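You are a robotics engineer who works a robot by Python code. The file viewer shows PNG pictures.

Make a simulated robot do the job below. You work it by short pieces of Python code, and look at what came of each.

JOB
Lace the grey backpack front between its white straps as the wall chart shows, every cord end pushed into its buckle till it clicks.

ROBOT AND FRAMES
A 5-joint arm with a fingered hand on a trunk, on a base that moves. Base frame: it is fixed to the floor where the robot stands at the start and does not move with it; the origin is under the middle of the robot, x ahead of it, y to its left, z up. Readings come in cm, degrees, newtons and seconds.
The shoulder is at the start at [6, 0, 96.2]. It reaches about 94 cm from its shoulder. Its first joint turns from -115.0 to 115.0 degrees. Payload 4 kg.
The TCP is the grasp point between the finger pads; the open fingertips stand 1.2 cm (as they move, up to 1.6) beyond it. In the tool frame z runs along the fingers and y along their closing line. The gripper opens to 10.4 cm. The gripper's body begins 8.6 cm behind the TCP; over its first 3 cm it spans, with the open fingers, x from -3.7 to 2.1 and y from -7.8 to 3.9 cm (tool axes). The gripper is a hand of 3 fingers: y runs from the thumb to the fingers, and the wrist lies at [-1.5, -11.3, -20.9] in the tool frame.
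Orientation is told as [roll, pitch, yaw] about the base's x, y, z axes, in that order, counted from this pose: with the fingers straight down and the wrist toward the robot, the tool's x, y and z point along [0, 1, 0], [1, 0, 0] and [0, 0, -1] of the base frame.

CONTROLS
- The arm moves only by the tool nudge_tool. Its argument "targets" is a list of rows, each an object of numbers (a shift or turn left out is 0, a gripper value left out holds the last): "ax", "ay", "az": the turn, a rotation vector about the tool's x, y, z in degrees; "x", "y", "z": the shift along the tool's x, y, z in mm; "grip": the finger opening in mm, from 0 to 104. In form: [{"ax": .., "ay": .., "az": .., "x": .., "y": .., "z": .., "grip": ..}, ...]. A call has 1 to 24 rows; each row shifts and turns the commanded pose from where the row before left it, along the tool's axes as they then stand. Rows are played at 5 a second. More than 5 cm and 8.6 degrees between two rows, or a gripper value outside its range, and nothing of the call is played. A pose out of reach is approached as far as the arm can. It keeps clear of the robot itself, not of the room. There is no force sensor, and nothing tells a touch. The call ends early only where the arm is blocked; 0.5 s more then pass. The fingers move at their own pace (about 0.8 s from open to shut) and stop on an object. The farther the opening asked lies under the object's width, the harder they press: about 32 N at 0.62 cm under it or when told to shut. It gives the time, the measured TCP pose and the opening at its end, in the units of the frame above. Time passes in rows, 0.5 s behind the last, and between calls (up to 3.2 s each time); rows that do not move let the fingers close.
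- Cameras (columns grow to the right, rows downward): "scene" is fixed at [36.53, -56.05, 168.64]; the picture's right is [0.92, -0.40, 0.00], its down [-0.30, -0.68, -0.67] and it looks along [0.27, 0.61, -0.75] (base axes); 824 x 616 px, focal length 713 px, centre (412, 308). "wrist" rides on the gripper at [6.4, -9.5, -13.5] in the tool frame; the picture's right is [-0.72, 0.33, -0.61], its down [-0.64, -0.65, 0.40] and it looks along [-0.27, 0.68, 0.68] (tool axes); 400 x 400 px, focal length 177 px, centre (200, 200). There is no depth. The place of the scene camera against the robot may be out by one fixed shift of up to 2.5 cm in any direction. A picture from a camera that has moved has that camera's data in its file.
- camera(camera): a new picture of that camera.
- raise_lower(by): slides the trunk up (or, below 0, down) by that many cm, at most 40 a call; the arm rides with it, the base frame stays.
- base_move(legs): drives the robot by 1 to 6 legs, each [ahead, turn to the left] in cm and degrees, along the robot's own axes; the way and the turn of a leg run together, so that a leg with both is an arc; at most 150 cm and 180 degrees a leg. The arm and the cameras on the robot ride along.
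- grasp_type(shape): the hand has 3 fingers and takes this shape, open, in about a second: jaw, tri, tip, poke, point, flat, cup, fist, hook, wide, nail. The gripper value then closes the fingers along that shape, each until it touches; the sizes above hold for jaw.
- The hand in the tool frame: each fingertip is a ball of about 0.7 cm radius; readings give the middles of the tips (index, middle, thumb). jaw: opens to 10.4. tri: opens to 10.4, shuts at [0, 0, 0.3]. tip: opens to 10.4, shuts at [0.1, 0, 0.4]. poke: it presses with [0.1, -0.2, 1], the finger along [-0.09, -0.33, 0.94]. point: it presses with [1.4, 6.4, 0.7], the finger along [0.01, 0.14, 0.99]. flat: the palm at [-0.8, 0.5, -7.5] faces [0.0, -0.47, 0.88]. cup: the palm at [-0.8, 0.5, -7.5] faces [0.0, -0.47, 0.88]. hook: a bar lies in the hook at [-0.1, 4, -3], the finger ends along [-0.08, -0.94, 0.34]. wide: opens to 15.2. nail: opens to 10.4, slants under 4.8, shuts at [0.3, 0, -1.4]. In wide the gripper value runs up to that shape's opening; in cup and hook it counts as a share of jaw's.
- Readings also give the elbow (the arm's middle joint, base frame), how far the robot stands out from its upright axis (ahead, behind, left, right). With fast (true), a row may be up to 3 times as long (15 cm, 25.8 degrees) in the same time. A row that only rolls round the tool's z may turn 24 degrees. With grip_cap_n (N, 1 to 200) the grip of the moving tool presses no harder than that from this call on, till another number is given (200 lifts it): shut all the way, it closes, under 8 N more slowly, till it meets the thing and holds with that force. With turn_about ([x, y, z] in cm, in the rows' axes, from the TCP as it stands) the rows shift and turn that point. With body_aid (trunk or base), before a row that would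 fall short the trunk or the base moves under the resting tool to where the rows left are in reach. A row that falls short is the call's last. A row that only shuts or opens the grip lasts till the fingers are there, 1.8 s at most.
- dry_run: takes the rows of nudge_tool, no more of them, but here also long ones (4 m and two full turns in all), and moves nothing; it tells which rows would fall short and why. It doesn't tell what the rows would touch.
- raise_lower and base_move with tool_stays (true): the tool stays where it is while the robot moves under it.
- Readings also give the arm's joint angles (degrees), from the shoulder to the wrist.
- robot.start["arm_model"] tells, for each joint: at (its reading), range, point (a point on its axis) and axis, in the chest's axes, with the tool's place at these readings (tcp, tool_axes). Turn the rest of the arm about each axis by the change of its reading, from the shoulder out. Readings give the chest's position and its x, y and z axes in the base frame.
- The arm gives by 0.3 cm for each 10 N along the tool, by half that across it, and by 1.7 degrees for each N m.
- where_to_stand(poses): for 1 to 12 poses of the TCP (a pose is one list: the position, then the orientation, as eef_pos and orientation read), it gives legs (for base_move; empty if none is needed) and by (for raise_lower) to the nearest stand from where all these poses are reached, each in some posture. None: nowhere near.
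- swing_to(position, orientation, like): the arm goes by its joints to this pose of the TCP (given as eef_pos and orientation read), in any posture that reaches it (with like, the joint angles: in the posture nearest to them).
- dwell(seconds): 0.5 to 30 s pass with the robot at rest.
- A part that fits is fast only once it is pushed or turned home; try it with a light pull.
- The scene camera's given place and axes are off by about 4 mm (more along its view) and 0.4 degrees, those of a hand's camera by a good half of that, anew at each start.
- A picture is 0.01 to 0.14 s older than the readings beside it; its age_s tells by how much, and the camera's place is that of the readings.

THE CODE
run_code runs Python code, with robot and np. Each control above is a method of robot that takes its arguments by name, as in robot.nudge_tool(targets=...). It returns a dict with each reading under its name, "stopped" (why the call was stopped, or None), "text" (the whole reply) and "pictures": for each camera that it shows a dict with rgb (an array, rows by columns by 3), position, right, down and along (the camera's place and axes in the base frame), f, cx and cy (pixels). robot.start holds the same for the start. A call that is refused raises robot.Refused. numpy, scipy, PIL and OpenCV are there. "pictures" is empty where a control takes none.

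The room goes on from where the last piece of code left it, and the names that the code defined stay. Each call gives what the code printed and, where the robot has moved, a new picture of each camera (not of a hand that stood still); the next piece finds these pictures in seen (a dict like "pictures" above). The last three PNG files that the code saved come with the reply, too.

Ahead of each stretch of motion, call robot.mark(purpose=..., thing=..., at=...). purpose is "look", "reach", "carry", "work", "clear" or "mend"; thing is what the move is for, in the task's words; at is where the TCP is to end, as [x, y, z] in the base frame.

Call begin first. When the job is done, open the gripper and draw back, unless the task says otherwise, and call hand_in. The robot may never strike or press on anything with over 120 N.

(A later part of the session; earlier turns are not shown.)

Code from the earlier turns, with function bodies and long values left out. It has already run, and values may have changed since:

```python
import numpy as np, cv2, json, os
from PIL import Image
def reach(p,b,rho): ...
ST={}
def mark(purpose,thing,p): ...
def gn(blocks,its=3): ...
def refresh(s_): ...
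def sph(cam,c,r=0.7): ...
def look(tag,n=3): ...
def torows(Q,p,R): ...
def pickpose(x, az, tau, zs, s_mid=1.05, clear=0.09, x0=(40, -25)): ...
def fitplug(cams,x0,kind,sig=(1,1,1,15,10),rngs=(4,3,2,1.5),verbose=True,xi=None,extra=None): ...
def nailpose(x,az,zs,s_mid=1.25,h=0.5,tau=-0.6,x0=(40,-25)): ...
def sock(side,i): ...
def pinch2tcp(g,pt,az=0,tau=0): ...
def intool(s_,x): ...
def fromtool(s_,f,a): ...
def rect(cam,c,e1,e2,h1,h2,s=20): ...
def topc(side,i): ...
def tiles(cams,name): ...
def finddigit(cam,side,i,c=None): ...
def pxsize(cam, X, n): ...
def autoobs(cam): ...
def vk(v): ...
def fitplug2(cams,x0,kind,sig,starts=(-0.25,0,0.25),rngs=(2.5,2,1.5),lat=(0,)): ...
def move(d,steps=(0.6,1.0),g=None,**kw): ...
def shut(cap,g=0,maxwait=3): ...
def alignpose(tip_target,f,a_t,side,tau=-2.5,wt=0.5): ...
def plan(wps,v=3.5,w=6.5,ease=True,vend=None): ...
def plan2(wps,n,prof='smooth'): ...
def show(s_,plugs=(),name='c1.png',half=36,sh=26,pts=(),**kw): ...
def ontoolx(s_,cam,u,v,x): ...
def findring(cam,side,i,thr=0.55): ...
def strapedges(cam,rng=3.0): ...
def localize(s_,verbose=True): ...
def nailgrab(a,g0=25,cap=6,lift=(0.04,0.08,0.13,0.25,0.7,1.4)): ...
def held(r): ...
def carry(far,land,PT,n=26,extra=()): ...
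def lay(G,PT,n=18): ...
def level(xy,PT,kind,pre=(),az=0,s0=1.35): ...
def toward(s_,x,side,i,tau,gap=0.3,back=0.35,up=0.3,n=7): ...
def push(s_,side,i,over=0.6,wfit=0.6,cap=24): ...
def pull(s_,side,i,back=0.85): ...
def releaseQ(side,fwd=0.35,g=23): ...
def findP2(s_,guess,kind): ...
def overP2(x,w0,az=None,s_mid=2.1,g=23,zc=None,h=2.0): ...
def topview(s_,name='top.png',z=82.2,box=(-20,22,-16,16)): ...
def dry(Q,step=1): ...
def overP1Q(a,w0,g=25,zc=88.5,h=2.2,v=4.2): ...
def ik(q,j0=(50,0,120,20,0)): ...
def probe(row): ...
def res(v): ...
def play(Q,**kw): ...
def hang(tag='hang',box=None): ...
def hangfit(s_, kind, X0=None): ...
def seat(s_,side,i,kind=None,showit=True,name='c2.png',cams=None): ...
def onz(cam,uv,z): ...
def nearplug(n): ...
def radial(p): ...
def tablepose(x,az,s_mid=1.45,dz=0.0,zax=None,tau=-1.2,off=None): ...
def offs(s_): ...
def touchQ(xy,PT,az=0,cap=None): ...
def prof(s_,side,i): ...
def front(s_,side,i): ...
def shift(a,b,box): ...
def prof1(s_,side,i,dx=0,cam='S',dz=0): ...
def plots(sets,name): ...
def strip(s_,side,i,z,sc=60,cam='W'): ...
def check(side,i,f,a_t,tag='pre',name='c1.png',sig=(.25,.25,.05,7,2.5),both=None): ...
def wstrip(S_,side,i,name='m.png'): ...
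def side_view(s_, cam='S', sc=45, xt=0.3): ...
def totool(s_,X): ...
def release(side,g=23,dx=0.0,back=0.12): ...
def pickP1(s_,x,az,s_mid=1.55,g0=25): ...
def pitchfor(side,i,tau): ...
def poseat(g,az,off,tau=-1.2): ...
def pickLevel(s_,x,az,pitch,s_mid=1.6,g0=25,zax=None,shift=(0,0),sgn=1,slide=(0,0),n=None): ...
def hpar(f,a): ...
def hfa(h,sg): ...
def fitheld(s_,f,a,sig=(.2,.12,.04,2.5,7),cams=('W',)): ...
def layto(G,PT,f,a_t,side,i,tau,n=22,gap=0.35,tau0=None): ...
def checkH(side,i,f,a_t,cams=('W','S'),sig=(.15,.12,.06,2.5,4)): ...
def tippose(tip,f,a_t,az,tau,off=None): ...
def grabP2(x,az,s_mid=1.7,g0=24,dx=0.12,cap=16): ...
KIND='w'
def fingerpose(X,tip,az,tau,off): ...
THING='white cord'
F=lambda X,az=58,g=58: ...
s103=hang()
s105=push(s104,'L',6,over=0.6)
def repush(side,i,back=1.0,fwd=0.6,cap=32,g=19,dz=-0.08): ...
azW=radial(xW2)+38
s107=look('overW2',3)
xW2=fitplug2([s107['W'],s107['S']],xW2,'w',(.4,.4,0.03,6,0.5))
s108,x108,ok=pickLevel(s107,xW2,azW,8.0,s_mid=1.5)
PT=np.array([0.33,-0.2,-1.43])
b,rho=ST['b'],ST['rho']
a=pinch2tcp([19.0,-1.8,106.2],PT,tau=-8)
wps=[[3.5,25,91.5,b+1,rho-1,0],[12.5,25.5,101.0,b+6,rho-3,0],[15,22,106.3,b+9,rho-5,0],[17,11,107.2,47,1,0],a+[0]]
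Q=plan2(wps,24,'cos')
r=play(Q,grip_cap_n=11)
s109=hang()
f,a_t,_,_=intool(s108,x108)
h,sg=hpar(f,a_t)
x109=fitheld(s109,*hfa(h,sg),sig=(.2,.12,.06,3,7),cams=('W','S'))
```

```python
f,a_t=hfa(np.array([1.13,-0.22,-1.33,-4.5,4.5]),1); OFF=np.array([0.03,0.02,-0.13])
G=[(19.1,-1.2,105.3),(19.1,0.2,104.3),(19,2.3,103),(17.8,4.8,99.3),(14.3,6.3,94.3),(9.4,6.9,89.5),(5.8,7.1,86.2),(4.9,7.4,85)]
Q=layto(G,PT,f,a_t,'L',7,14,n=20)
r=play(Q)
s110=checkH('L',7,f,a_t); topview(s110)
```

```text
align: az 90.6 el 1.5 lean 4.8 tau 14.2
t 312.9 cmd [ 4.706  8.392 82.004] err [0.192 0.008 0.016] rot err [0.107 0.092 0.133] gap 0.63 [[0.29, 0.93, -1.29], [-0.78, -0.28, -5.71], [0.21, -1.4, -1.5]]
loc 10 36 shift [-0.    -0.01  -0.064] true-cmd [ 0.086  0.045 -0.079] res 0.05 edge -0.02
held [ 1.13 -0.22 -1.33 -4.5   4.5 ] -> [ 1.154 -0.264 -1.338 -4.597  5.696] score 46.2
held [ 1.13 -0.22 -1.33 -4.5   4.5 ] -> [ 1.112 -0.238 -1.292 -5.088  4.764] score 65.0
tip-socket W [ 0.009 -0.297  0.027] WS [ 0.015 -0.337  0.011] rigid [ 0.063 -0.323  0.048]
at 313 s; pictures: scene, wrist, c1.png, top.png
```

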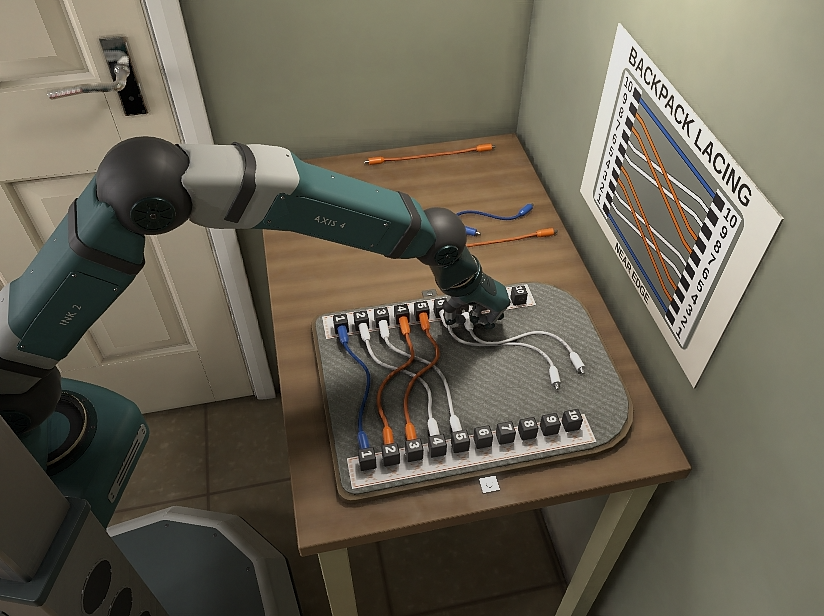

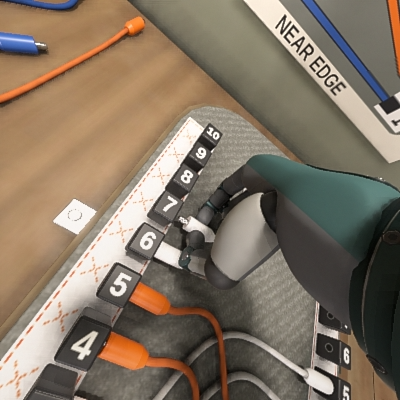

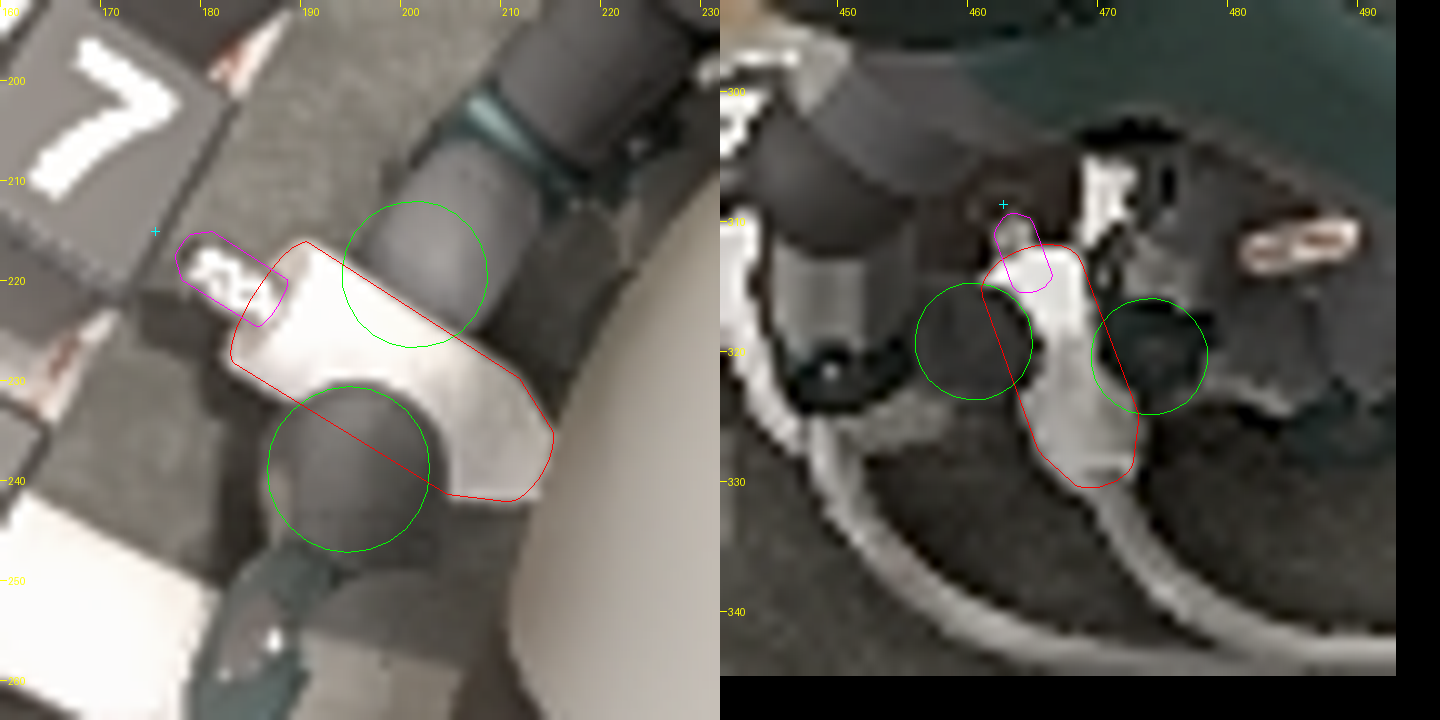

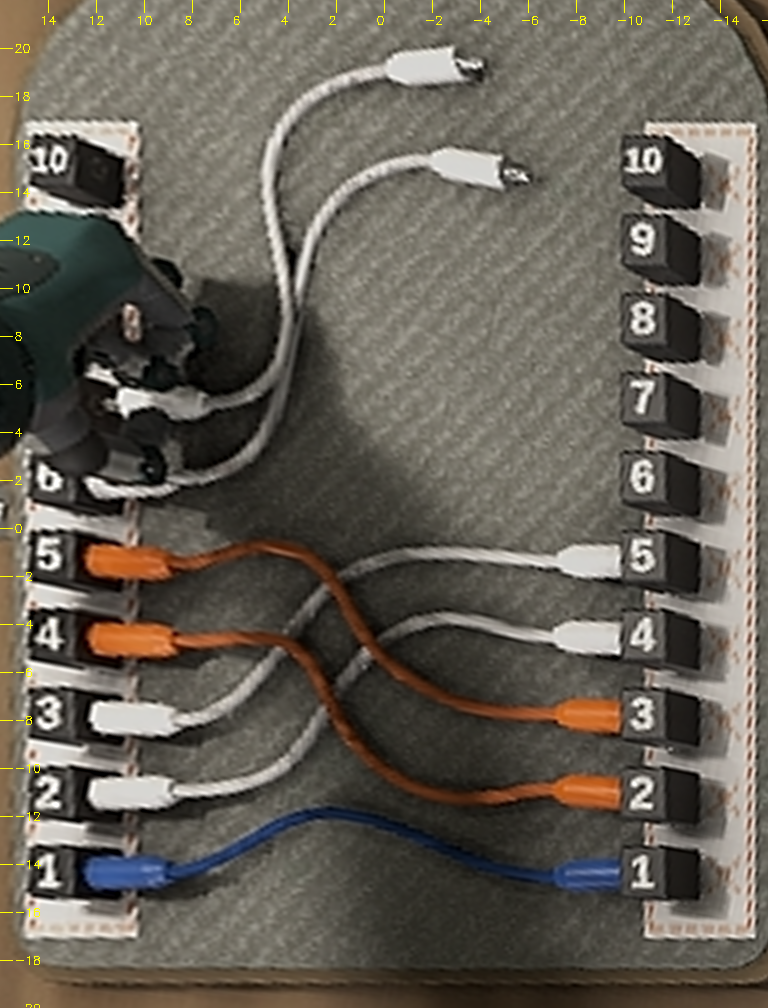

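```python
e=np.array([0.01,-0.32,0.02]); s110['e']=(e,e)
s111=push(s110,'L',7,over=0.45,cap=30)
Image.fromarray(np.vstack([np.hstack([strip(s_,'L',i,83.29),strip(s_,'L',i,83.29,cam='S')]) for s_,i in ((s111,7),(s105,6),(s110,6),(s110,5))])).save('m.png')
```

```text
t 314.8 cmd [ 4.696 10.062 81.984] err [ 0.187  0.017 -0.004] rot err [0.304 0.05  0.154] gap 0.5 [[0.29, 0.93, -1.29], [-0.83, -0.24, -5.97], [-0.06, -1.11, -1.73]]
loc 9 32 shift [ 0.011 -0.031 -0.028] true-cmd [ 0.062  0.013 -0.043] res 0.08 edge 0.01
plug [ 4.865 10.952 83.365 94.979  1.955] score 54.2
PUSH proud 0.05 force 2.2 face-socket [ 0.02  -0.045  0.071]
at 315 s; pictures: scene, wrist, c2.png, m.png
```

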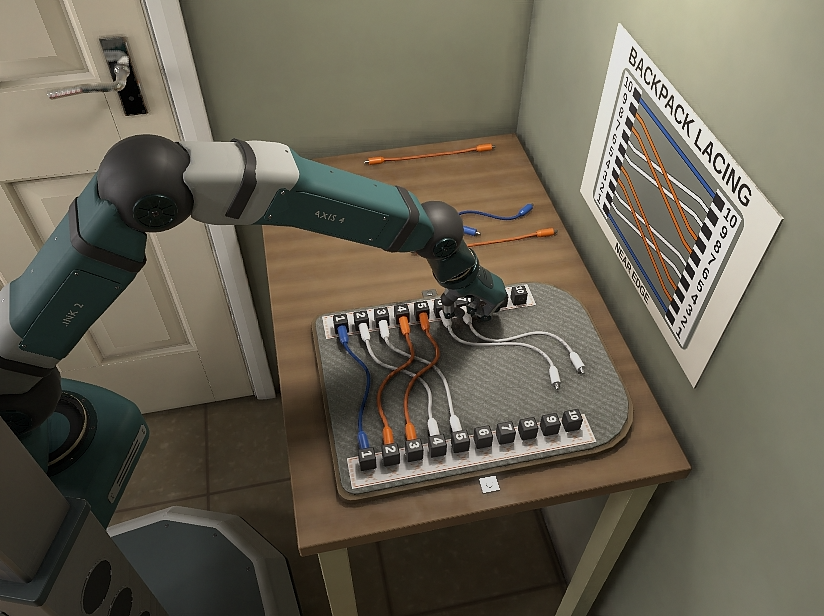

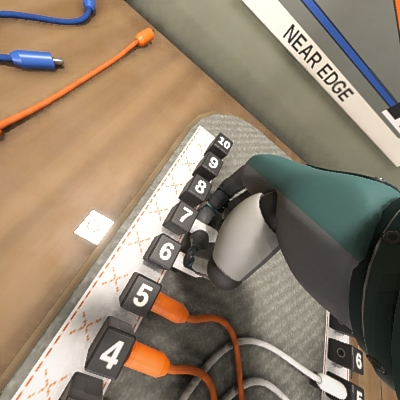

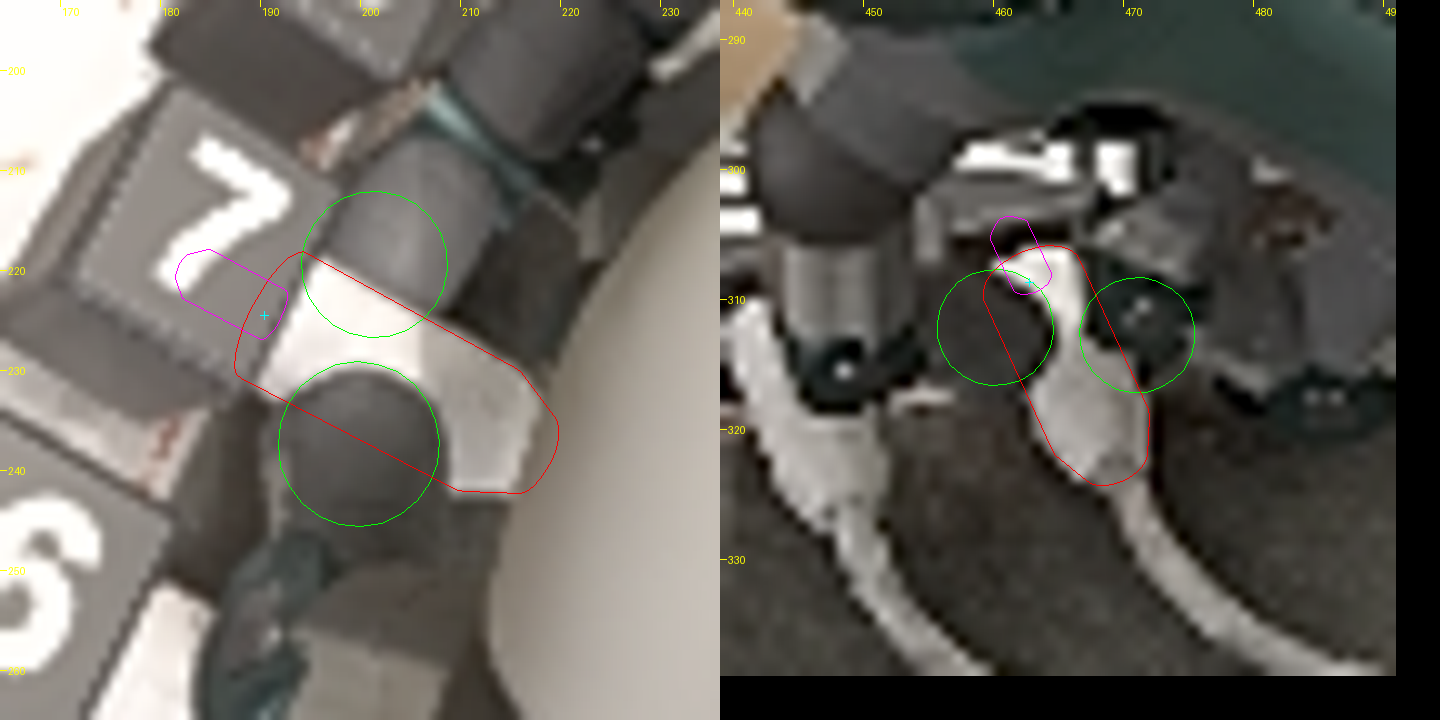

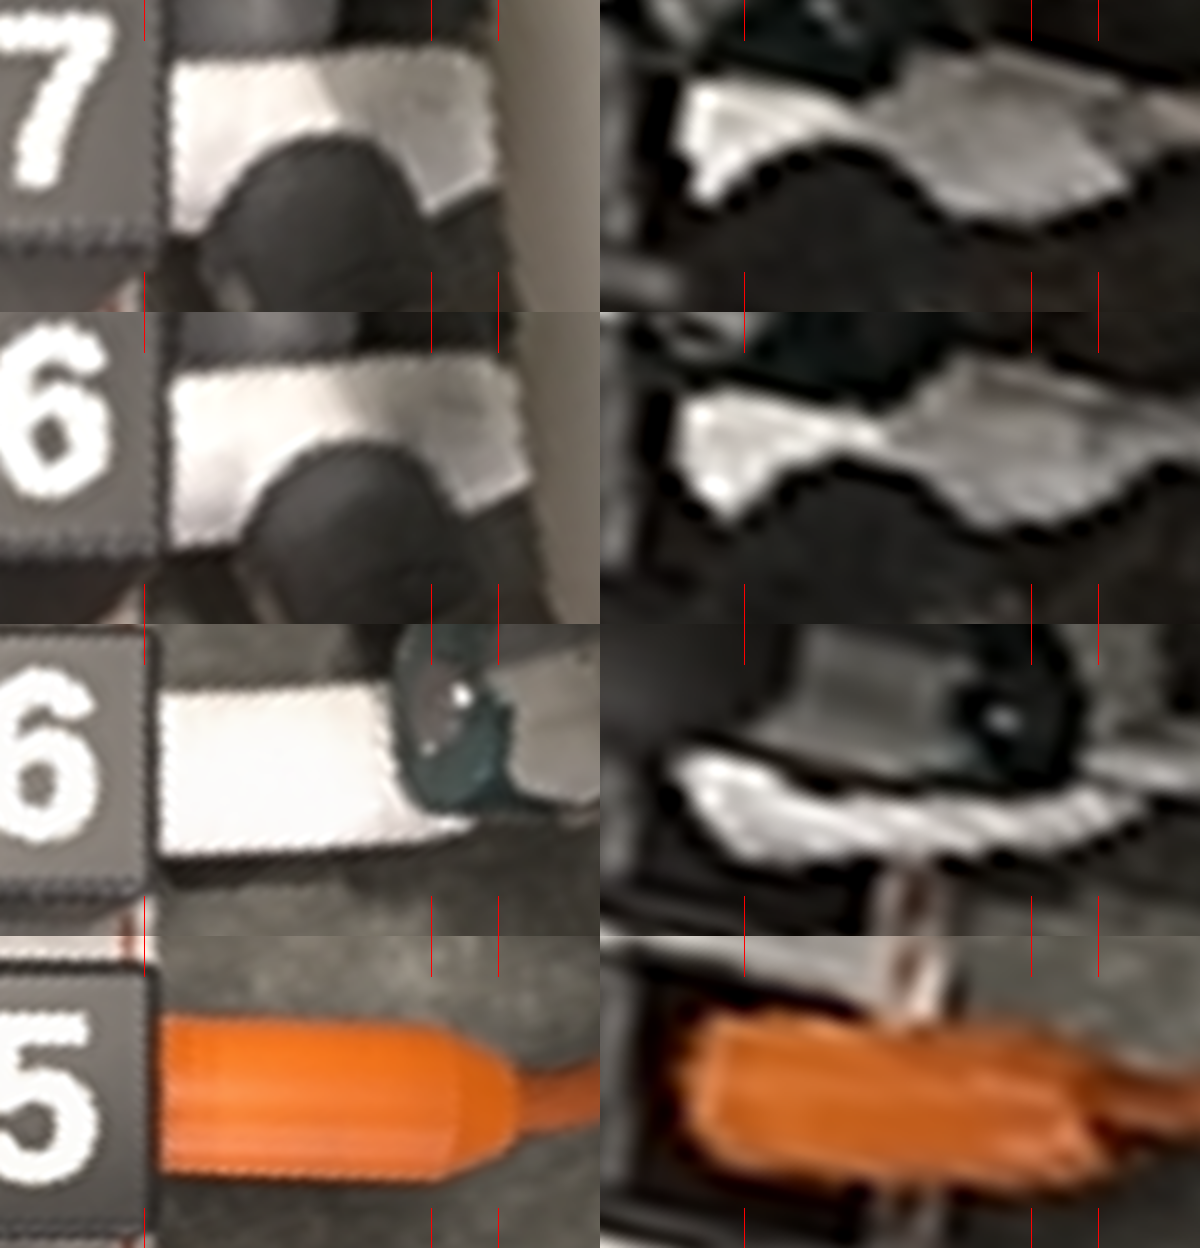

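```python
def fromL(aW,w0):
    p=np.array(w0[0][:3]); b,rho=w0[0][3:5]; d=np.array(aW[:3])-p; k=lambda u:[b+(aW[3]-b)*u,rho+(aW[4]-rho)*u]
    return w0+[[p[0]+d[0]*0.1,p[1]+1.5,87.2,*k(0.18),25],[p[0]+d[0]*0.45,p[1]+max(7,d[1]*0.45),88.3,*k(0.55),25],[aW[0]-d[0]*0.05,aW[1]-max(2.2,d[1]*0.13),86.0,*k(0.96),25],[aW[0],aW[1]-0.2,aW[2]+3.6,aW[3],aW[4],25],[aW[0],aW[1],aW[2]+2.2,aW[3],aW[4],25]]
xO2=fitplug2([s103['S']],nearplug('O2n'),'o',(.3,.3,.02,4,.5),lat=(-.2,0,.2))
azO=radial(xO2)+38; OFF=np.array([0.15,0.04,-0.13]); aO=tablepose(xO2,azO,s_mid=1.6)
w0=release('L',g=22,back=0.1); w0[0][5]=25
KIND='o'; THING='orange cord'
mark('reach',THING+' end',aO)
r=play(plan(fromL(aO,w0),v=4.0,w=7.2))
s112=look('overO2',3)
xO2=fitplug2([s112['W'],s112['S']],xO2,'o',(.4,.4,0.03,6,0.5)); show(s112,[xO2],half=45); topview(s112)
```

```text
plug [  0.919  27.953  80.764 178.185   0.015] score 25.5
pose [ 3.352 27.476 79.768] b,rho 51.1 -50.1 lean -36.7 reach 49.4 misalign 23.4
t 316.5 cmd [ 4.696  9.962 81.984] err [0.195 0.026 0.136] rot err [ 0.422 -0.097 -0.022] gap 2.52 [[0.24, 1.77, -1.37], [-0.77, -0.45, -4.68], [0.25, -2.12, -1.45]]
t 320.0 cmd [ 3.352 27.476 81.968] err [ 0.198 -0.037  0.092] rot err [-0.064 -0.102 -0.086] gap 2.56 [[0.22, 1.97, -1.45], [-0.77, -0.45, -4.68], [0.23, -2.02, -1.45]]
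plug [  1.016  28.043  80.758 178.305  -0.059] score 45.7
at 320 s; pictures: scene, wrist, c1.png, top.png
```

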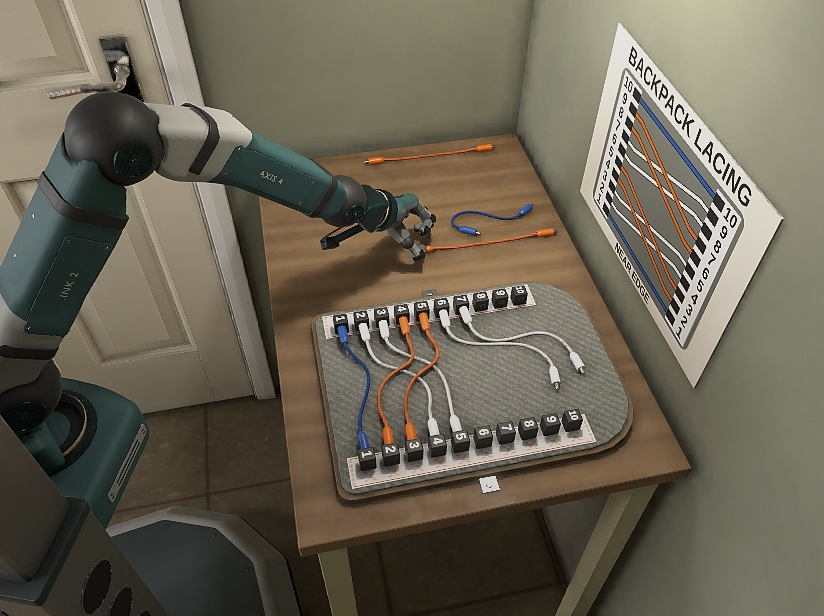

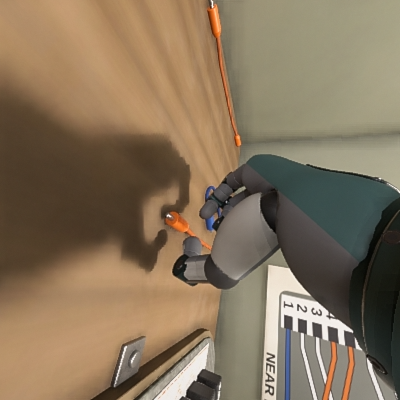

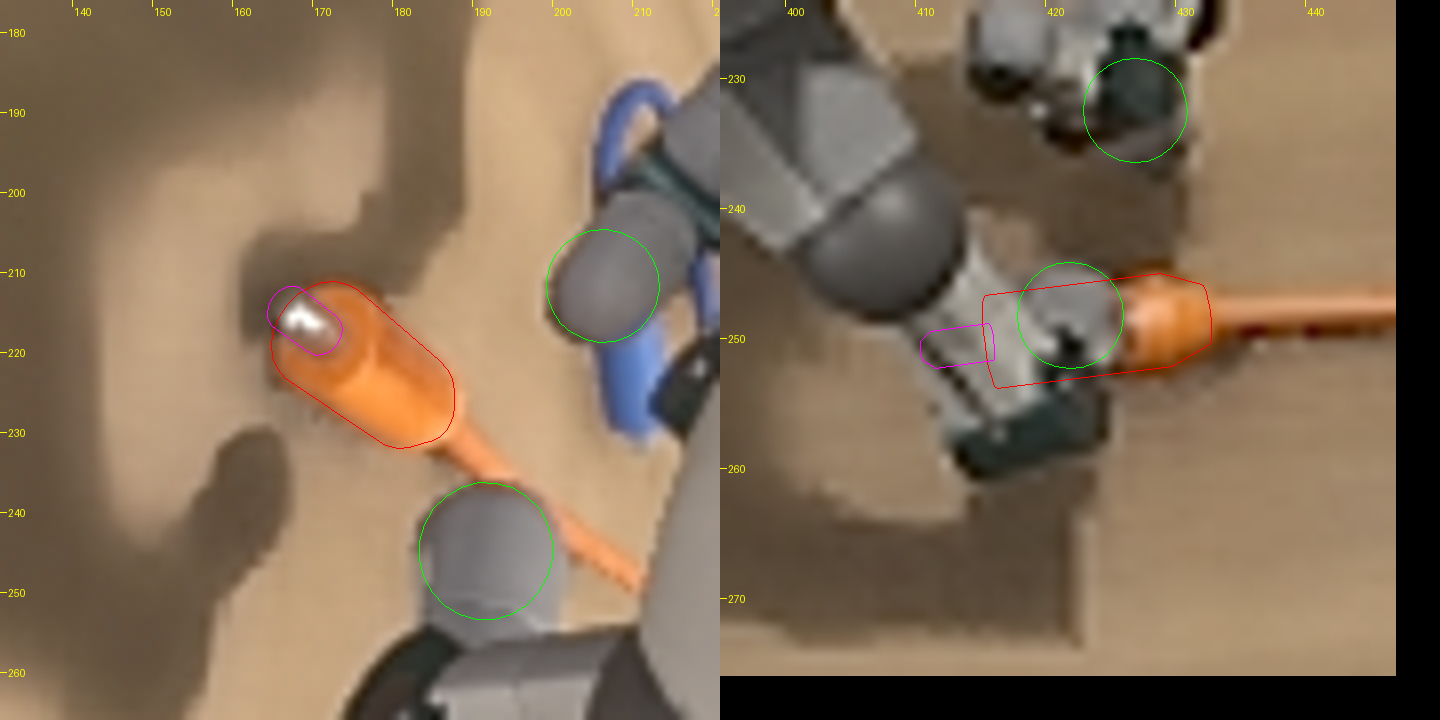

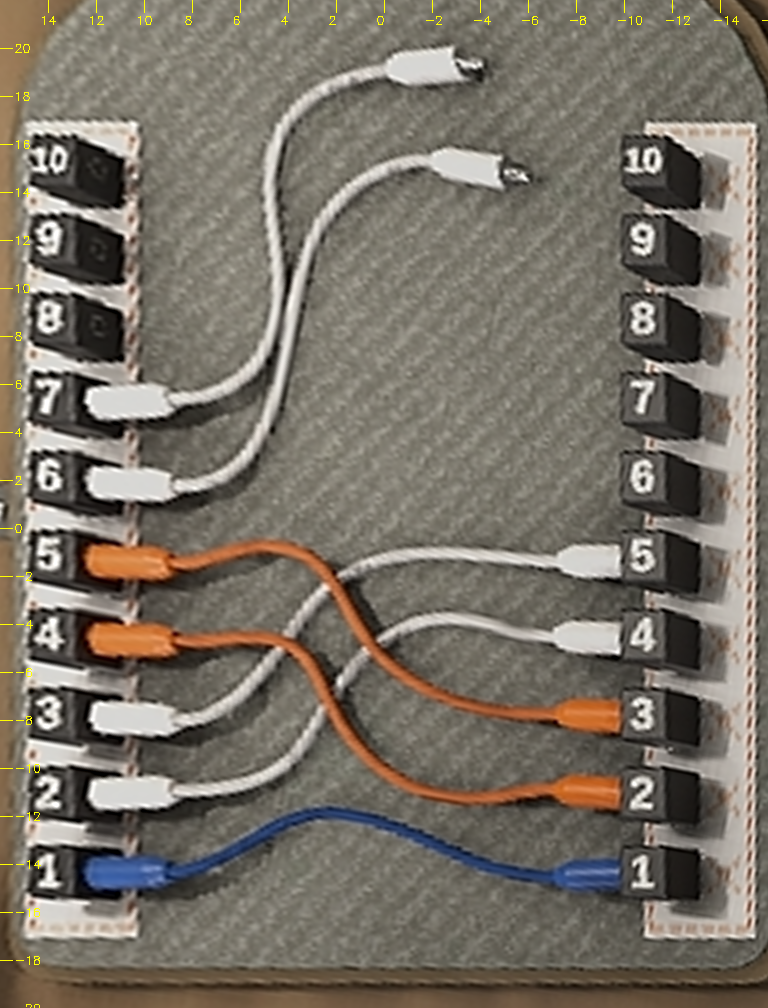

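```python
_offs=offs if '_offs' not in globals() else _offs
def offs(s_): 
    o=_offs(s_); return 0.6*o+0.4*np.array([0.14,0.04,-0.12])
print(_offs(s112),offs(s112))
s113,x113,ok=pickLevel(s112,xO2,azO,7.5,s_mid=1.62)
```

```text
[ 0.16  -0.025  0.061] [ 0.152  0.001 -0.012]
az 64.7 -> 14.6 lean -36.6 -> 7.5
t 324.7 cmd [ 2.577 27.955 79.196] err [0.085 0.114 0.084] rot err [-0.187 -0.1   -0.11 ] gap 0.88 [[0.36, 1.04, -1.35], [-0.77, -0.32, -5.56], [0.18, -1.25, -1.7]]
t 326.0 cmd [ 2.577 27.955 79.316] err [0.085 0.114 0.004] rot err [-0.187 -0.1   -0.11 ] gap 0.68 [[0.28, 0.86, -1.42], [-0.79, -0.19, -5.95], [0.18, -1.25, -1.7]]
tips apart 2.13
tips [ 3.397 28.316 80.785] [ 1.385 27.649 81.003]
plug [  1.8    29.525  80.768 108.787   0.011] score 32.4
(array([ 1.843, -0.379, -1.228]), array([ 0.989, -0.072,  0.127]), np.float64(7.284217678030372), np.float64(-4.144481077823839))
at 326 s; pictures: scene, wrist, c1.png
```

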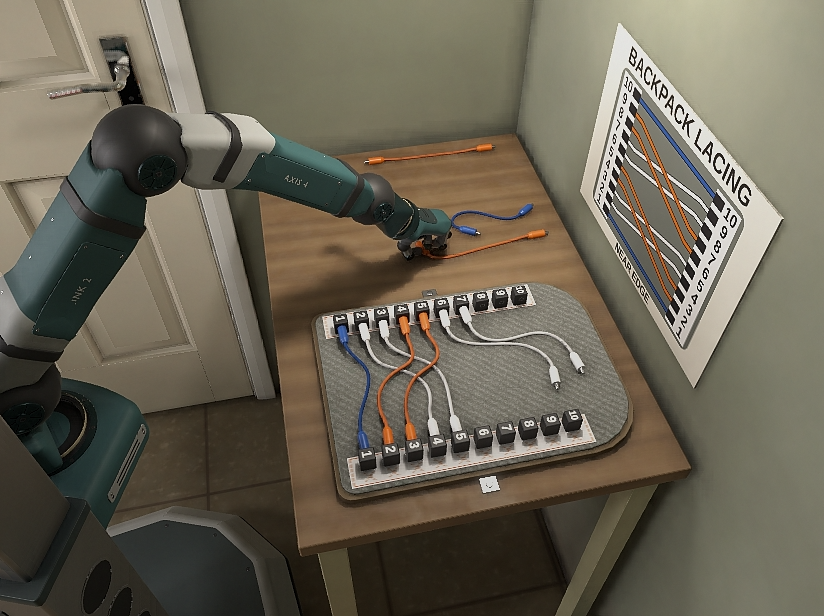

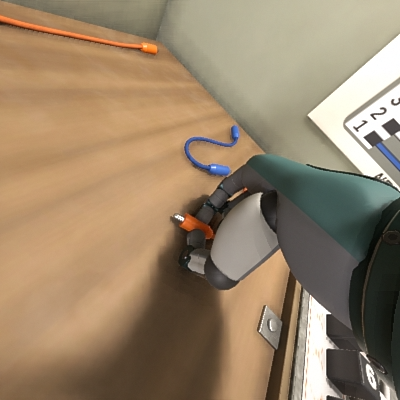

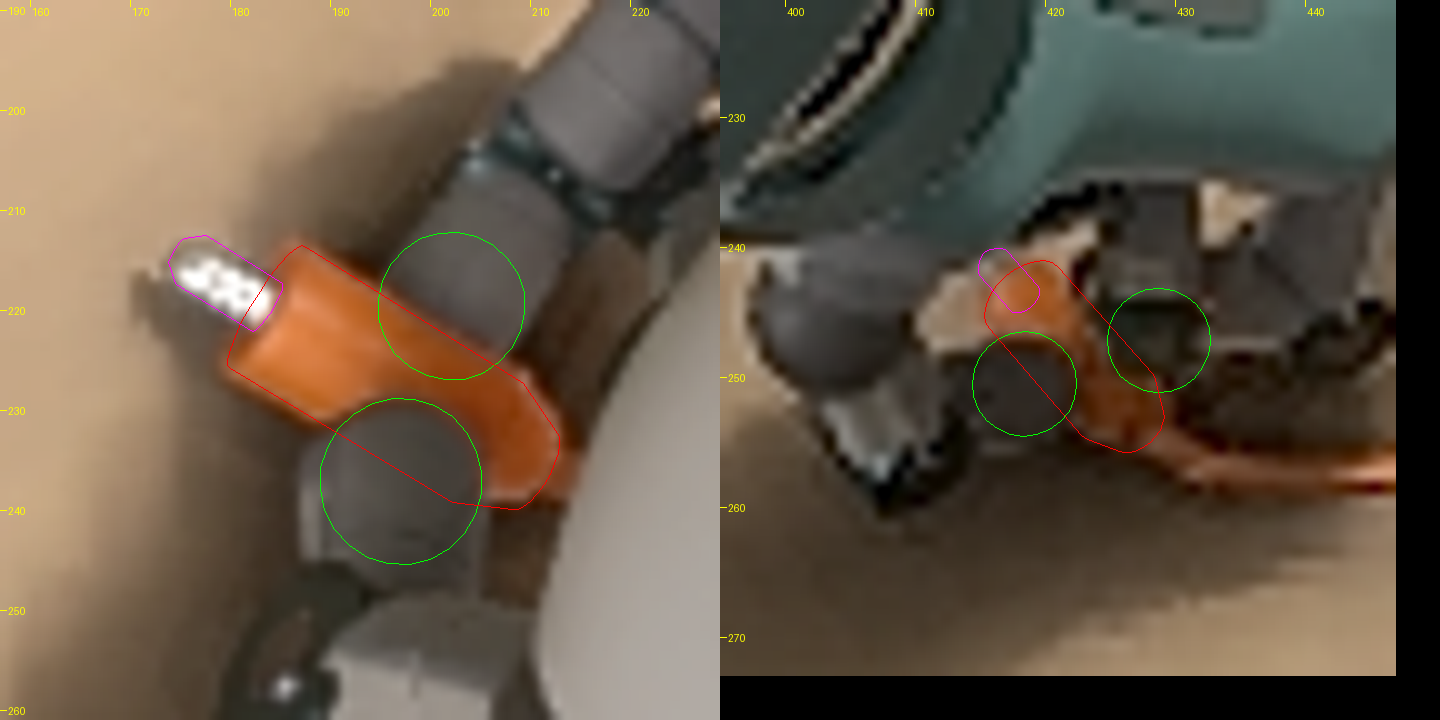

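```python
PT=np.array([0.3,-0.25,-1.45]); b,rho=ST['b'],ST['rho']
a=pinch2tcp([4.6,-7.4,106.7],PT); print(a,b,rho)
wps=[[9.5,28.2,91.3,b+3,rho-1,0],[15.5,28.0,101.2,b+11,rho-3,0],[15,24,106.4,b+10,rho-5,0],[10.5,11,107.3,42,0,0],a+[0]]
Q=plan2(wps,24,'cos'); print(len(Q),max(reach(q[:3],q[3],q[4]) for q in Q))
mark('carry',THING,a)
r=play(Q,grip_cap_n=11); held(r)
```

```text
[np.float64(4.8499999999961085), np.float64(-7.844410128372503), np.float64(105.2875554390342), np.float64(37.38306172989763), np.float64(-9.541771629861262)] 38.827515739653855 12.015895375179605
24 65.70749663988498
t 331.2 cmd [  4.85   -7.844 105.288] err [ 0.132  0.249 -0.088] rot err [-0.104  0.076 -0.039] gap 0.59 [[0.33, 0.9, -1.24], [-0.79, -0.19, -5.73], [0.32, -1.37, -1.52]]
tips apart 2.29
at 331 s; pictures: scene, wrist
```

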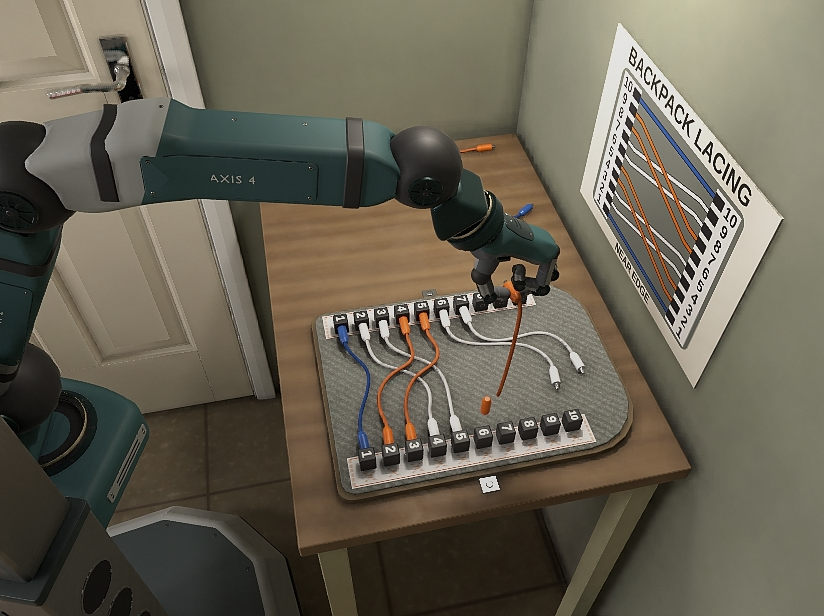

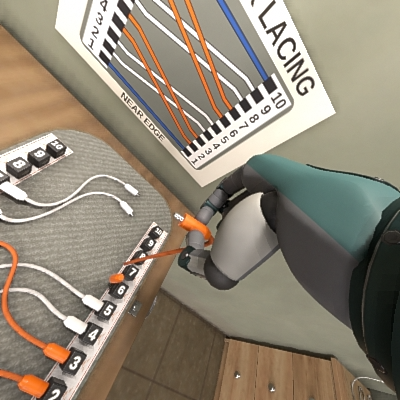

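```python
s114=hang(); c=hangfit(s114,KIND)
f,a_t,_,_=intool(s113,x113); h,sg=hpar(f,a_t); print(h); h[2]=(h[2]-1.31)/2; h[4]-=2.5
x114=fitheld(s114,*hfa(h,sg),sig=(.15,.1,.05,2.5,4),cams=('W',)); show(s114,[x114])
```

```text
loc 9 52 shift [-0.014 -0.121  0.035] true-cmd [ 0.105  0.086 -0.022] res 0.05 edge -0.19
pinch [  4.719  -7.294 106.605] [331.2, 331.2, 331.2]
hanging plug centre [  5.119 -10.094  86.855] rel. pinch [  0.4   -2.8  -19.75] tip z 84.61 touch at pinch z 103.76
[ 1.529 -0.269 -1.422 -4.144  7.284]
held [ 1.529 -0.269 -1.366 -4.144  4.784] -> [ 1.578 -0.236 -1.368 -3.917  1.825] score 35.0
at 333 s; pictures: m.png, c1.png
```

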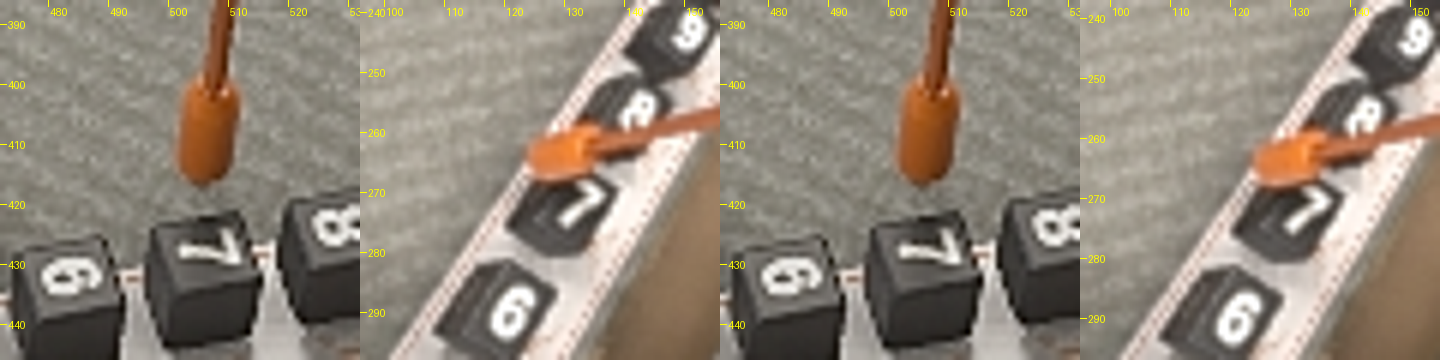

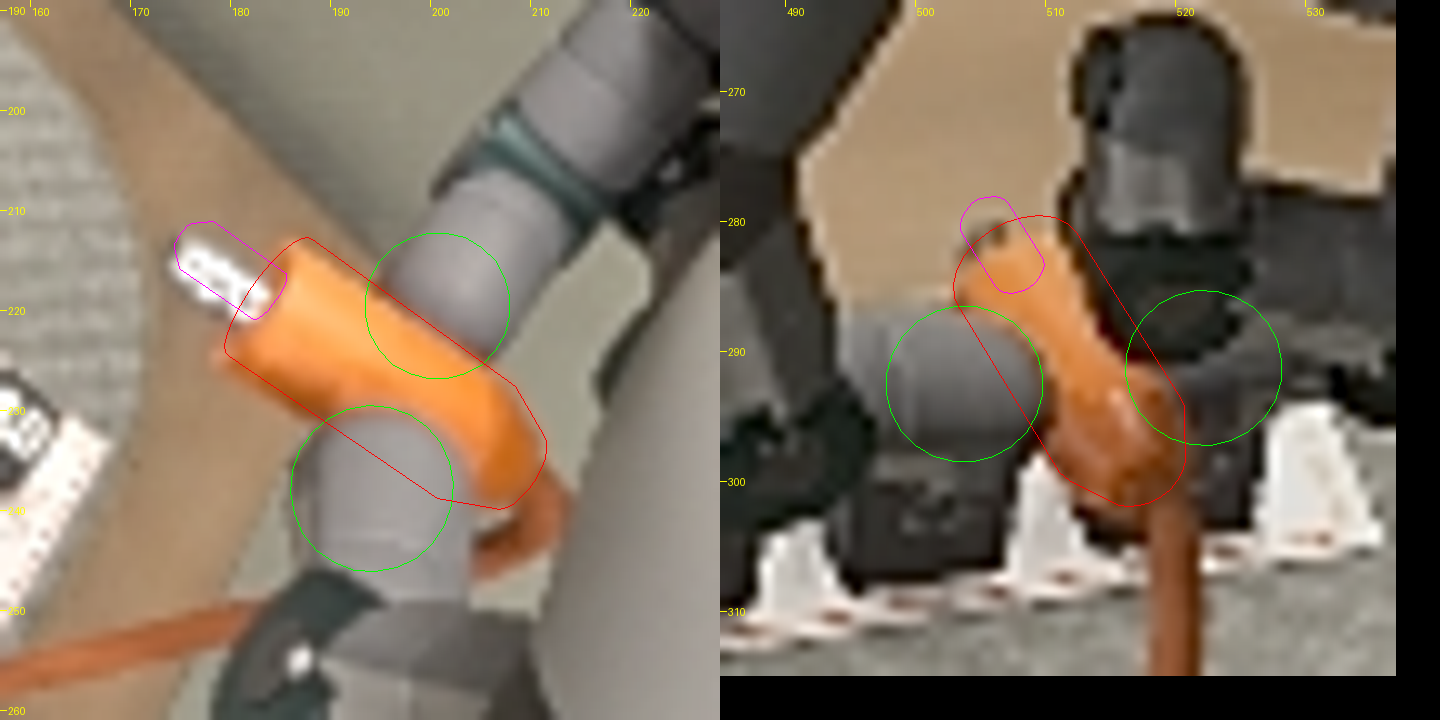

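```python
import inspect
s_=look('ctx',2); localize(s_)
Image.fromarray(s_['S']['rgb']).save('s.png'); Image.fromarray(s_['W']['rgb']).resize((800,800),Image.BICUBIC).save('w.png'); topview(s_)
print(ST['p'], s_['T'])
```

```text
loc 9 49 shift [-0.015 -0.121  0.035] true-cmd [ 0.104  0.085 -0.022] res 0.05 edge -0.18
[  4.85   -7.844 105.288] [[  5.853  -7.304 106.466]
 [  4.761  -7.959 111.047]
 [  3.583  -7.286 106.745]]
at 333 s; pictures: s.png, w.png, top.png
```

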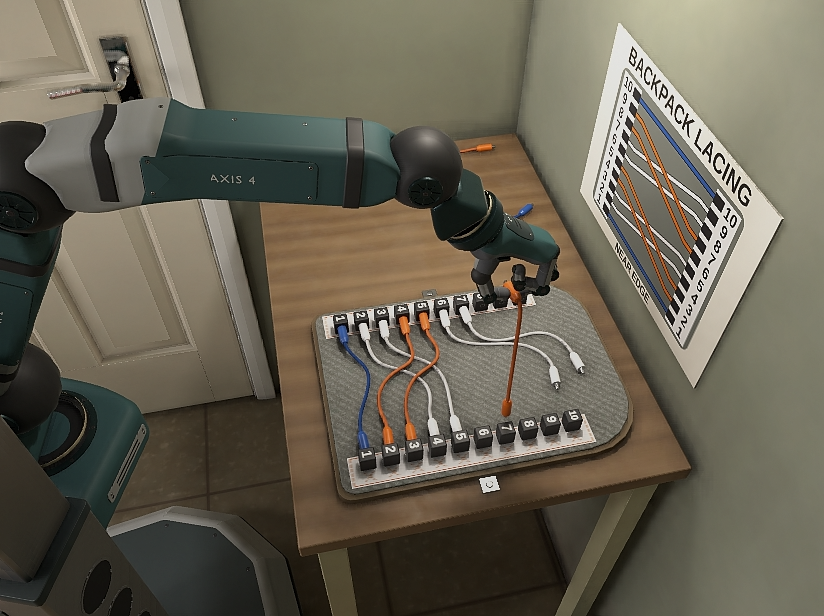

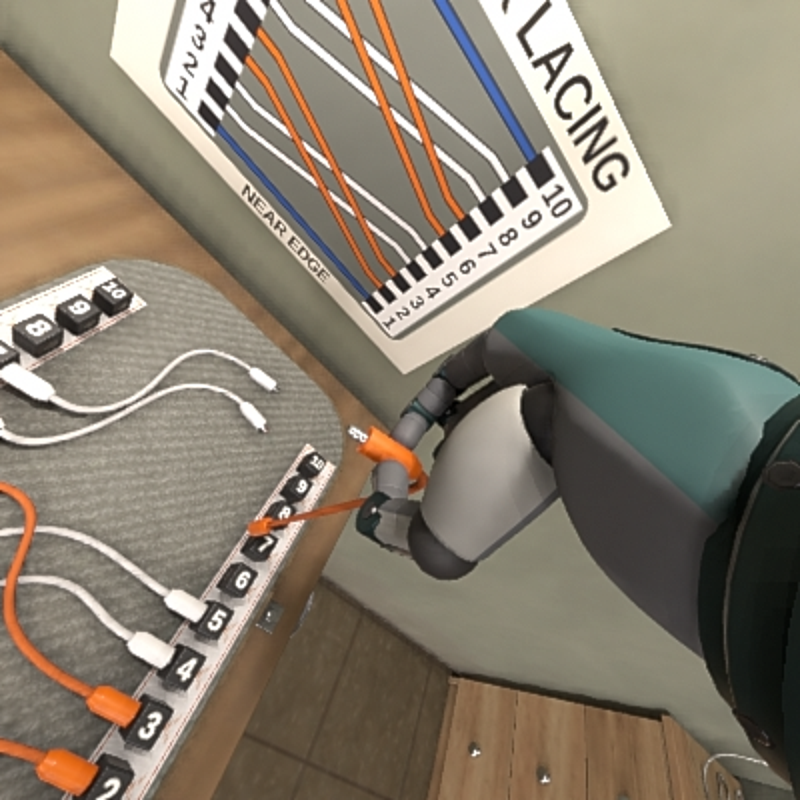

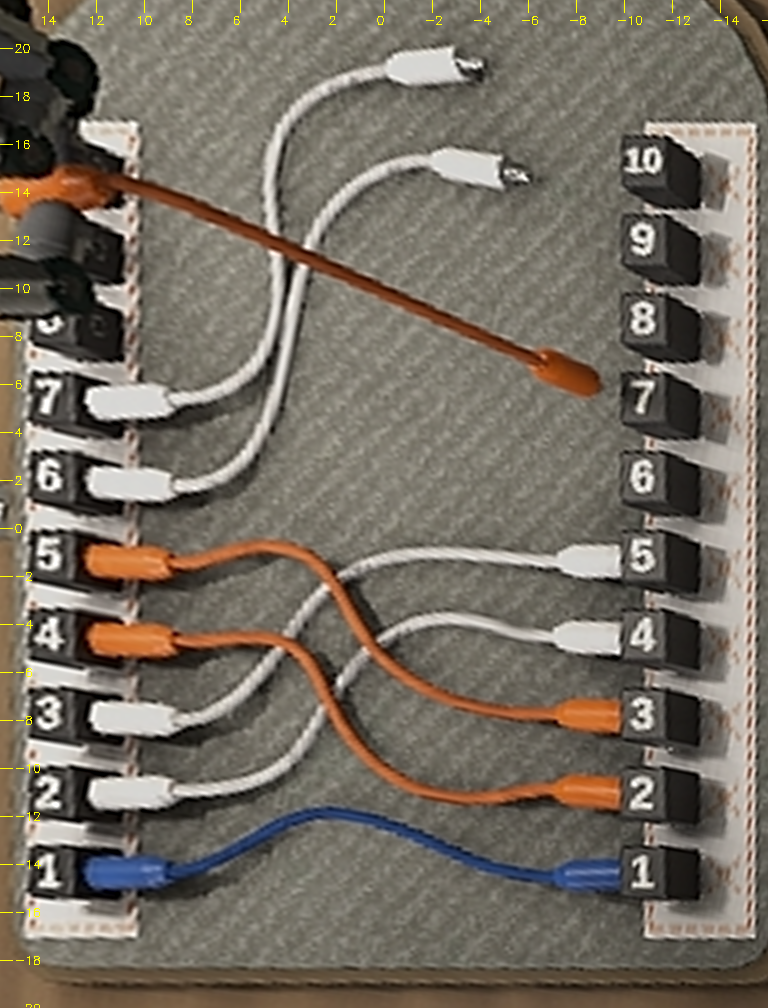

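```python
OFF=np.array([0.06,0.03,-0.11])
f,a_t=hfa(np.array([1.56,-0.26,-1.32,-4.3,4]),1)
G=[(4.4,-6.6,105.3),(4.4,-5.1,104.2),(4.5,-3.0,102.9),(5.5,-0.2,99),(8,2.5,94),(9.3,5,89.3),(8.5,6.5,86),(8.05,7.0,85)]
Q=layto(G,PT,f,a_t,'L',8,14,n=20); print(np.round(Q,1))
r=play(Q); s115=checkH('L',8,f,a_t); topview(s115)
```

```text
align: az 90.6 el 1.5 lean 4.4 tau 14.2
[[  4.8  -7.8 105.1  37.4  -9.5   0. ]
 [  4.7  -7.6 104.6  37.4  -9.2   0. ]
 [  4.7  -7.  103.9  37.3  -8.7   0. ]
 [  4.6  -6.1 103.1  37.2  -7.7   0. ]
 [  4.7  -4.8 102.4  37.2  -6.2   0. ]
 [  4.8  -3.3 101.4  37.1  -4.6   0. ]
 [  5.   -2.   99.9  36.8  -3.2   0. ]
 [  5.5  -0.9  98.2  36.2  -1.9   0. ]
 [  6.2   0.2  96.3  35.2  -0.8   0. ]
 [  7.2   1.2  94.4  33.3   0.2   0. ]
 [  8.1   2.2  92.5  31.    1.4   0. ]
 [  8.7   3.3  90.6  28.5   3.3   0. ]
 [  9.2   4.3  88.8  26.1   5.6   0. ]
 [  9.2   5.1  87.   24.5   7.7   0. ]
 [  8.7   5.8  85.4  23.4   9.4   0. ]
 [  8.2   6.4  84.1  23.2  10.7   0. ]
 [  7.9   6.9  83.1  23.2  11.1   0. ]
 [  7.9   7.3  82.3  23.2  11.1   0. ]
 [  7.9   7.8  82.   23.2  11.1   0. ]
 [  7.9   7.9  82.   23.2  11.1   0. ]]
t 337.6 cmd [ 7.935  7.933 81.974] err [ 0.199  0.127 -0.074] rot err [-0.058  0.086 -0.068] gap 0.59 [[0.33, 0.9, -1.24], [-0.79, -0.19, -5.73], [0.32, -1.37, -1.52]]
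loc 10 32 shift [ 0.06  -0.039 -0.056] true-cmd [ 0.133  0.018 -0.113] res 0.13 edge 0.04
held [ 1.56 -0.26 -1.32 -4.3   4.  ] -> [ 1.534 -0.212 -1.33  -5.689  5.488] score 40.6
held [ 1.56 -0.26 -1.32 -4.3   4.  ] -> [ 1.506 -0.182 -1.287 -4.759  7.551] score 59.7
tip-socket W [ 0.049 -0.392 -0.057] WS [ 0.086 -0.418 -0.199] rigid [ 0.072 -0.36  -0.006]
at 338 s; pictures: scene, wrist, c1.png, top.png
```

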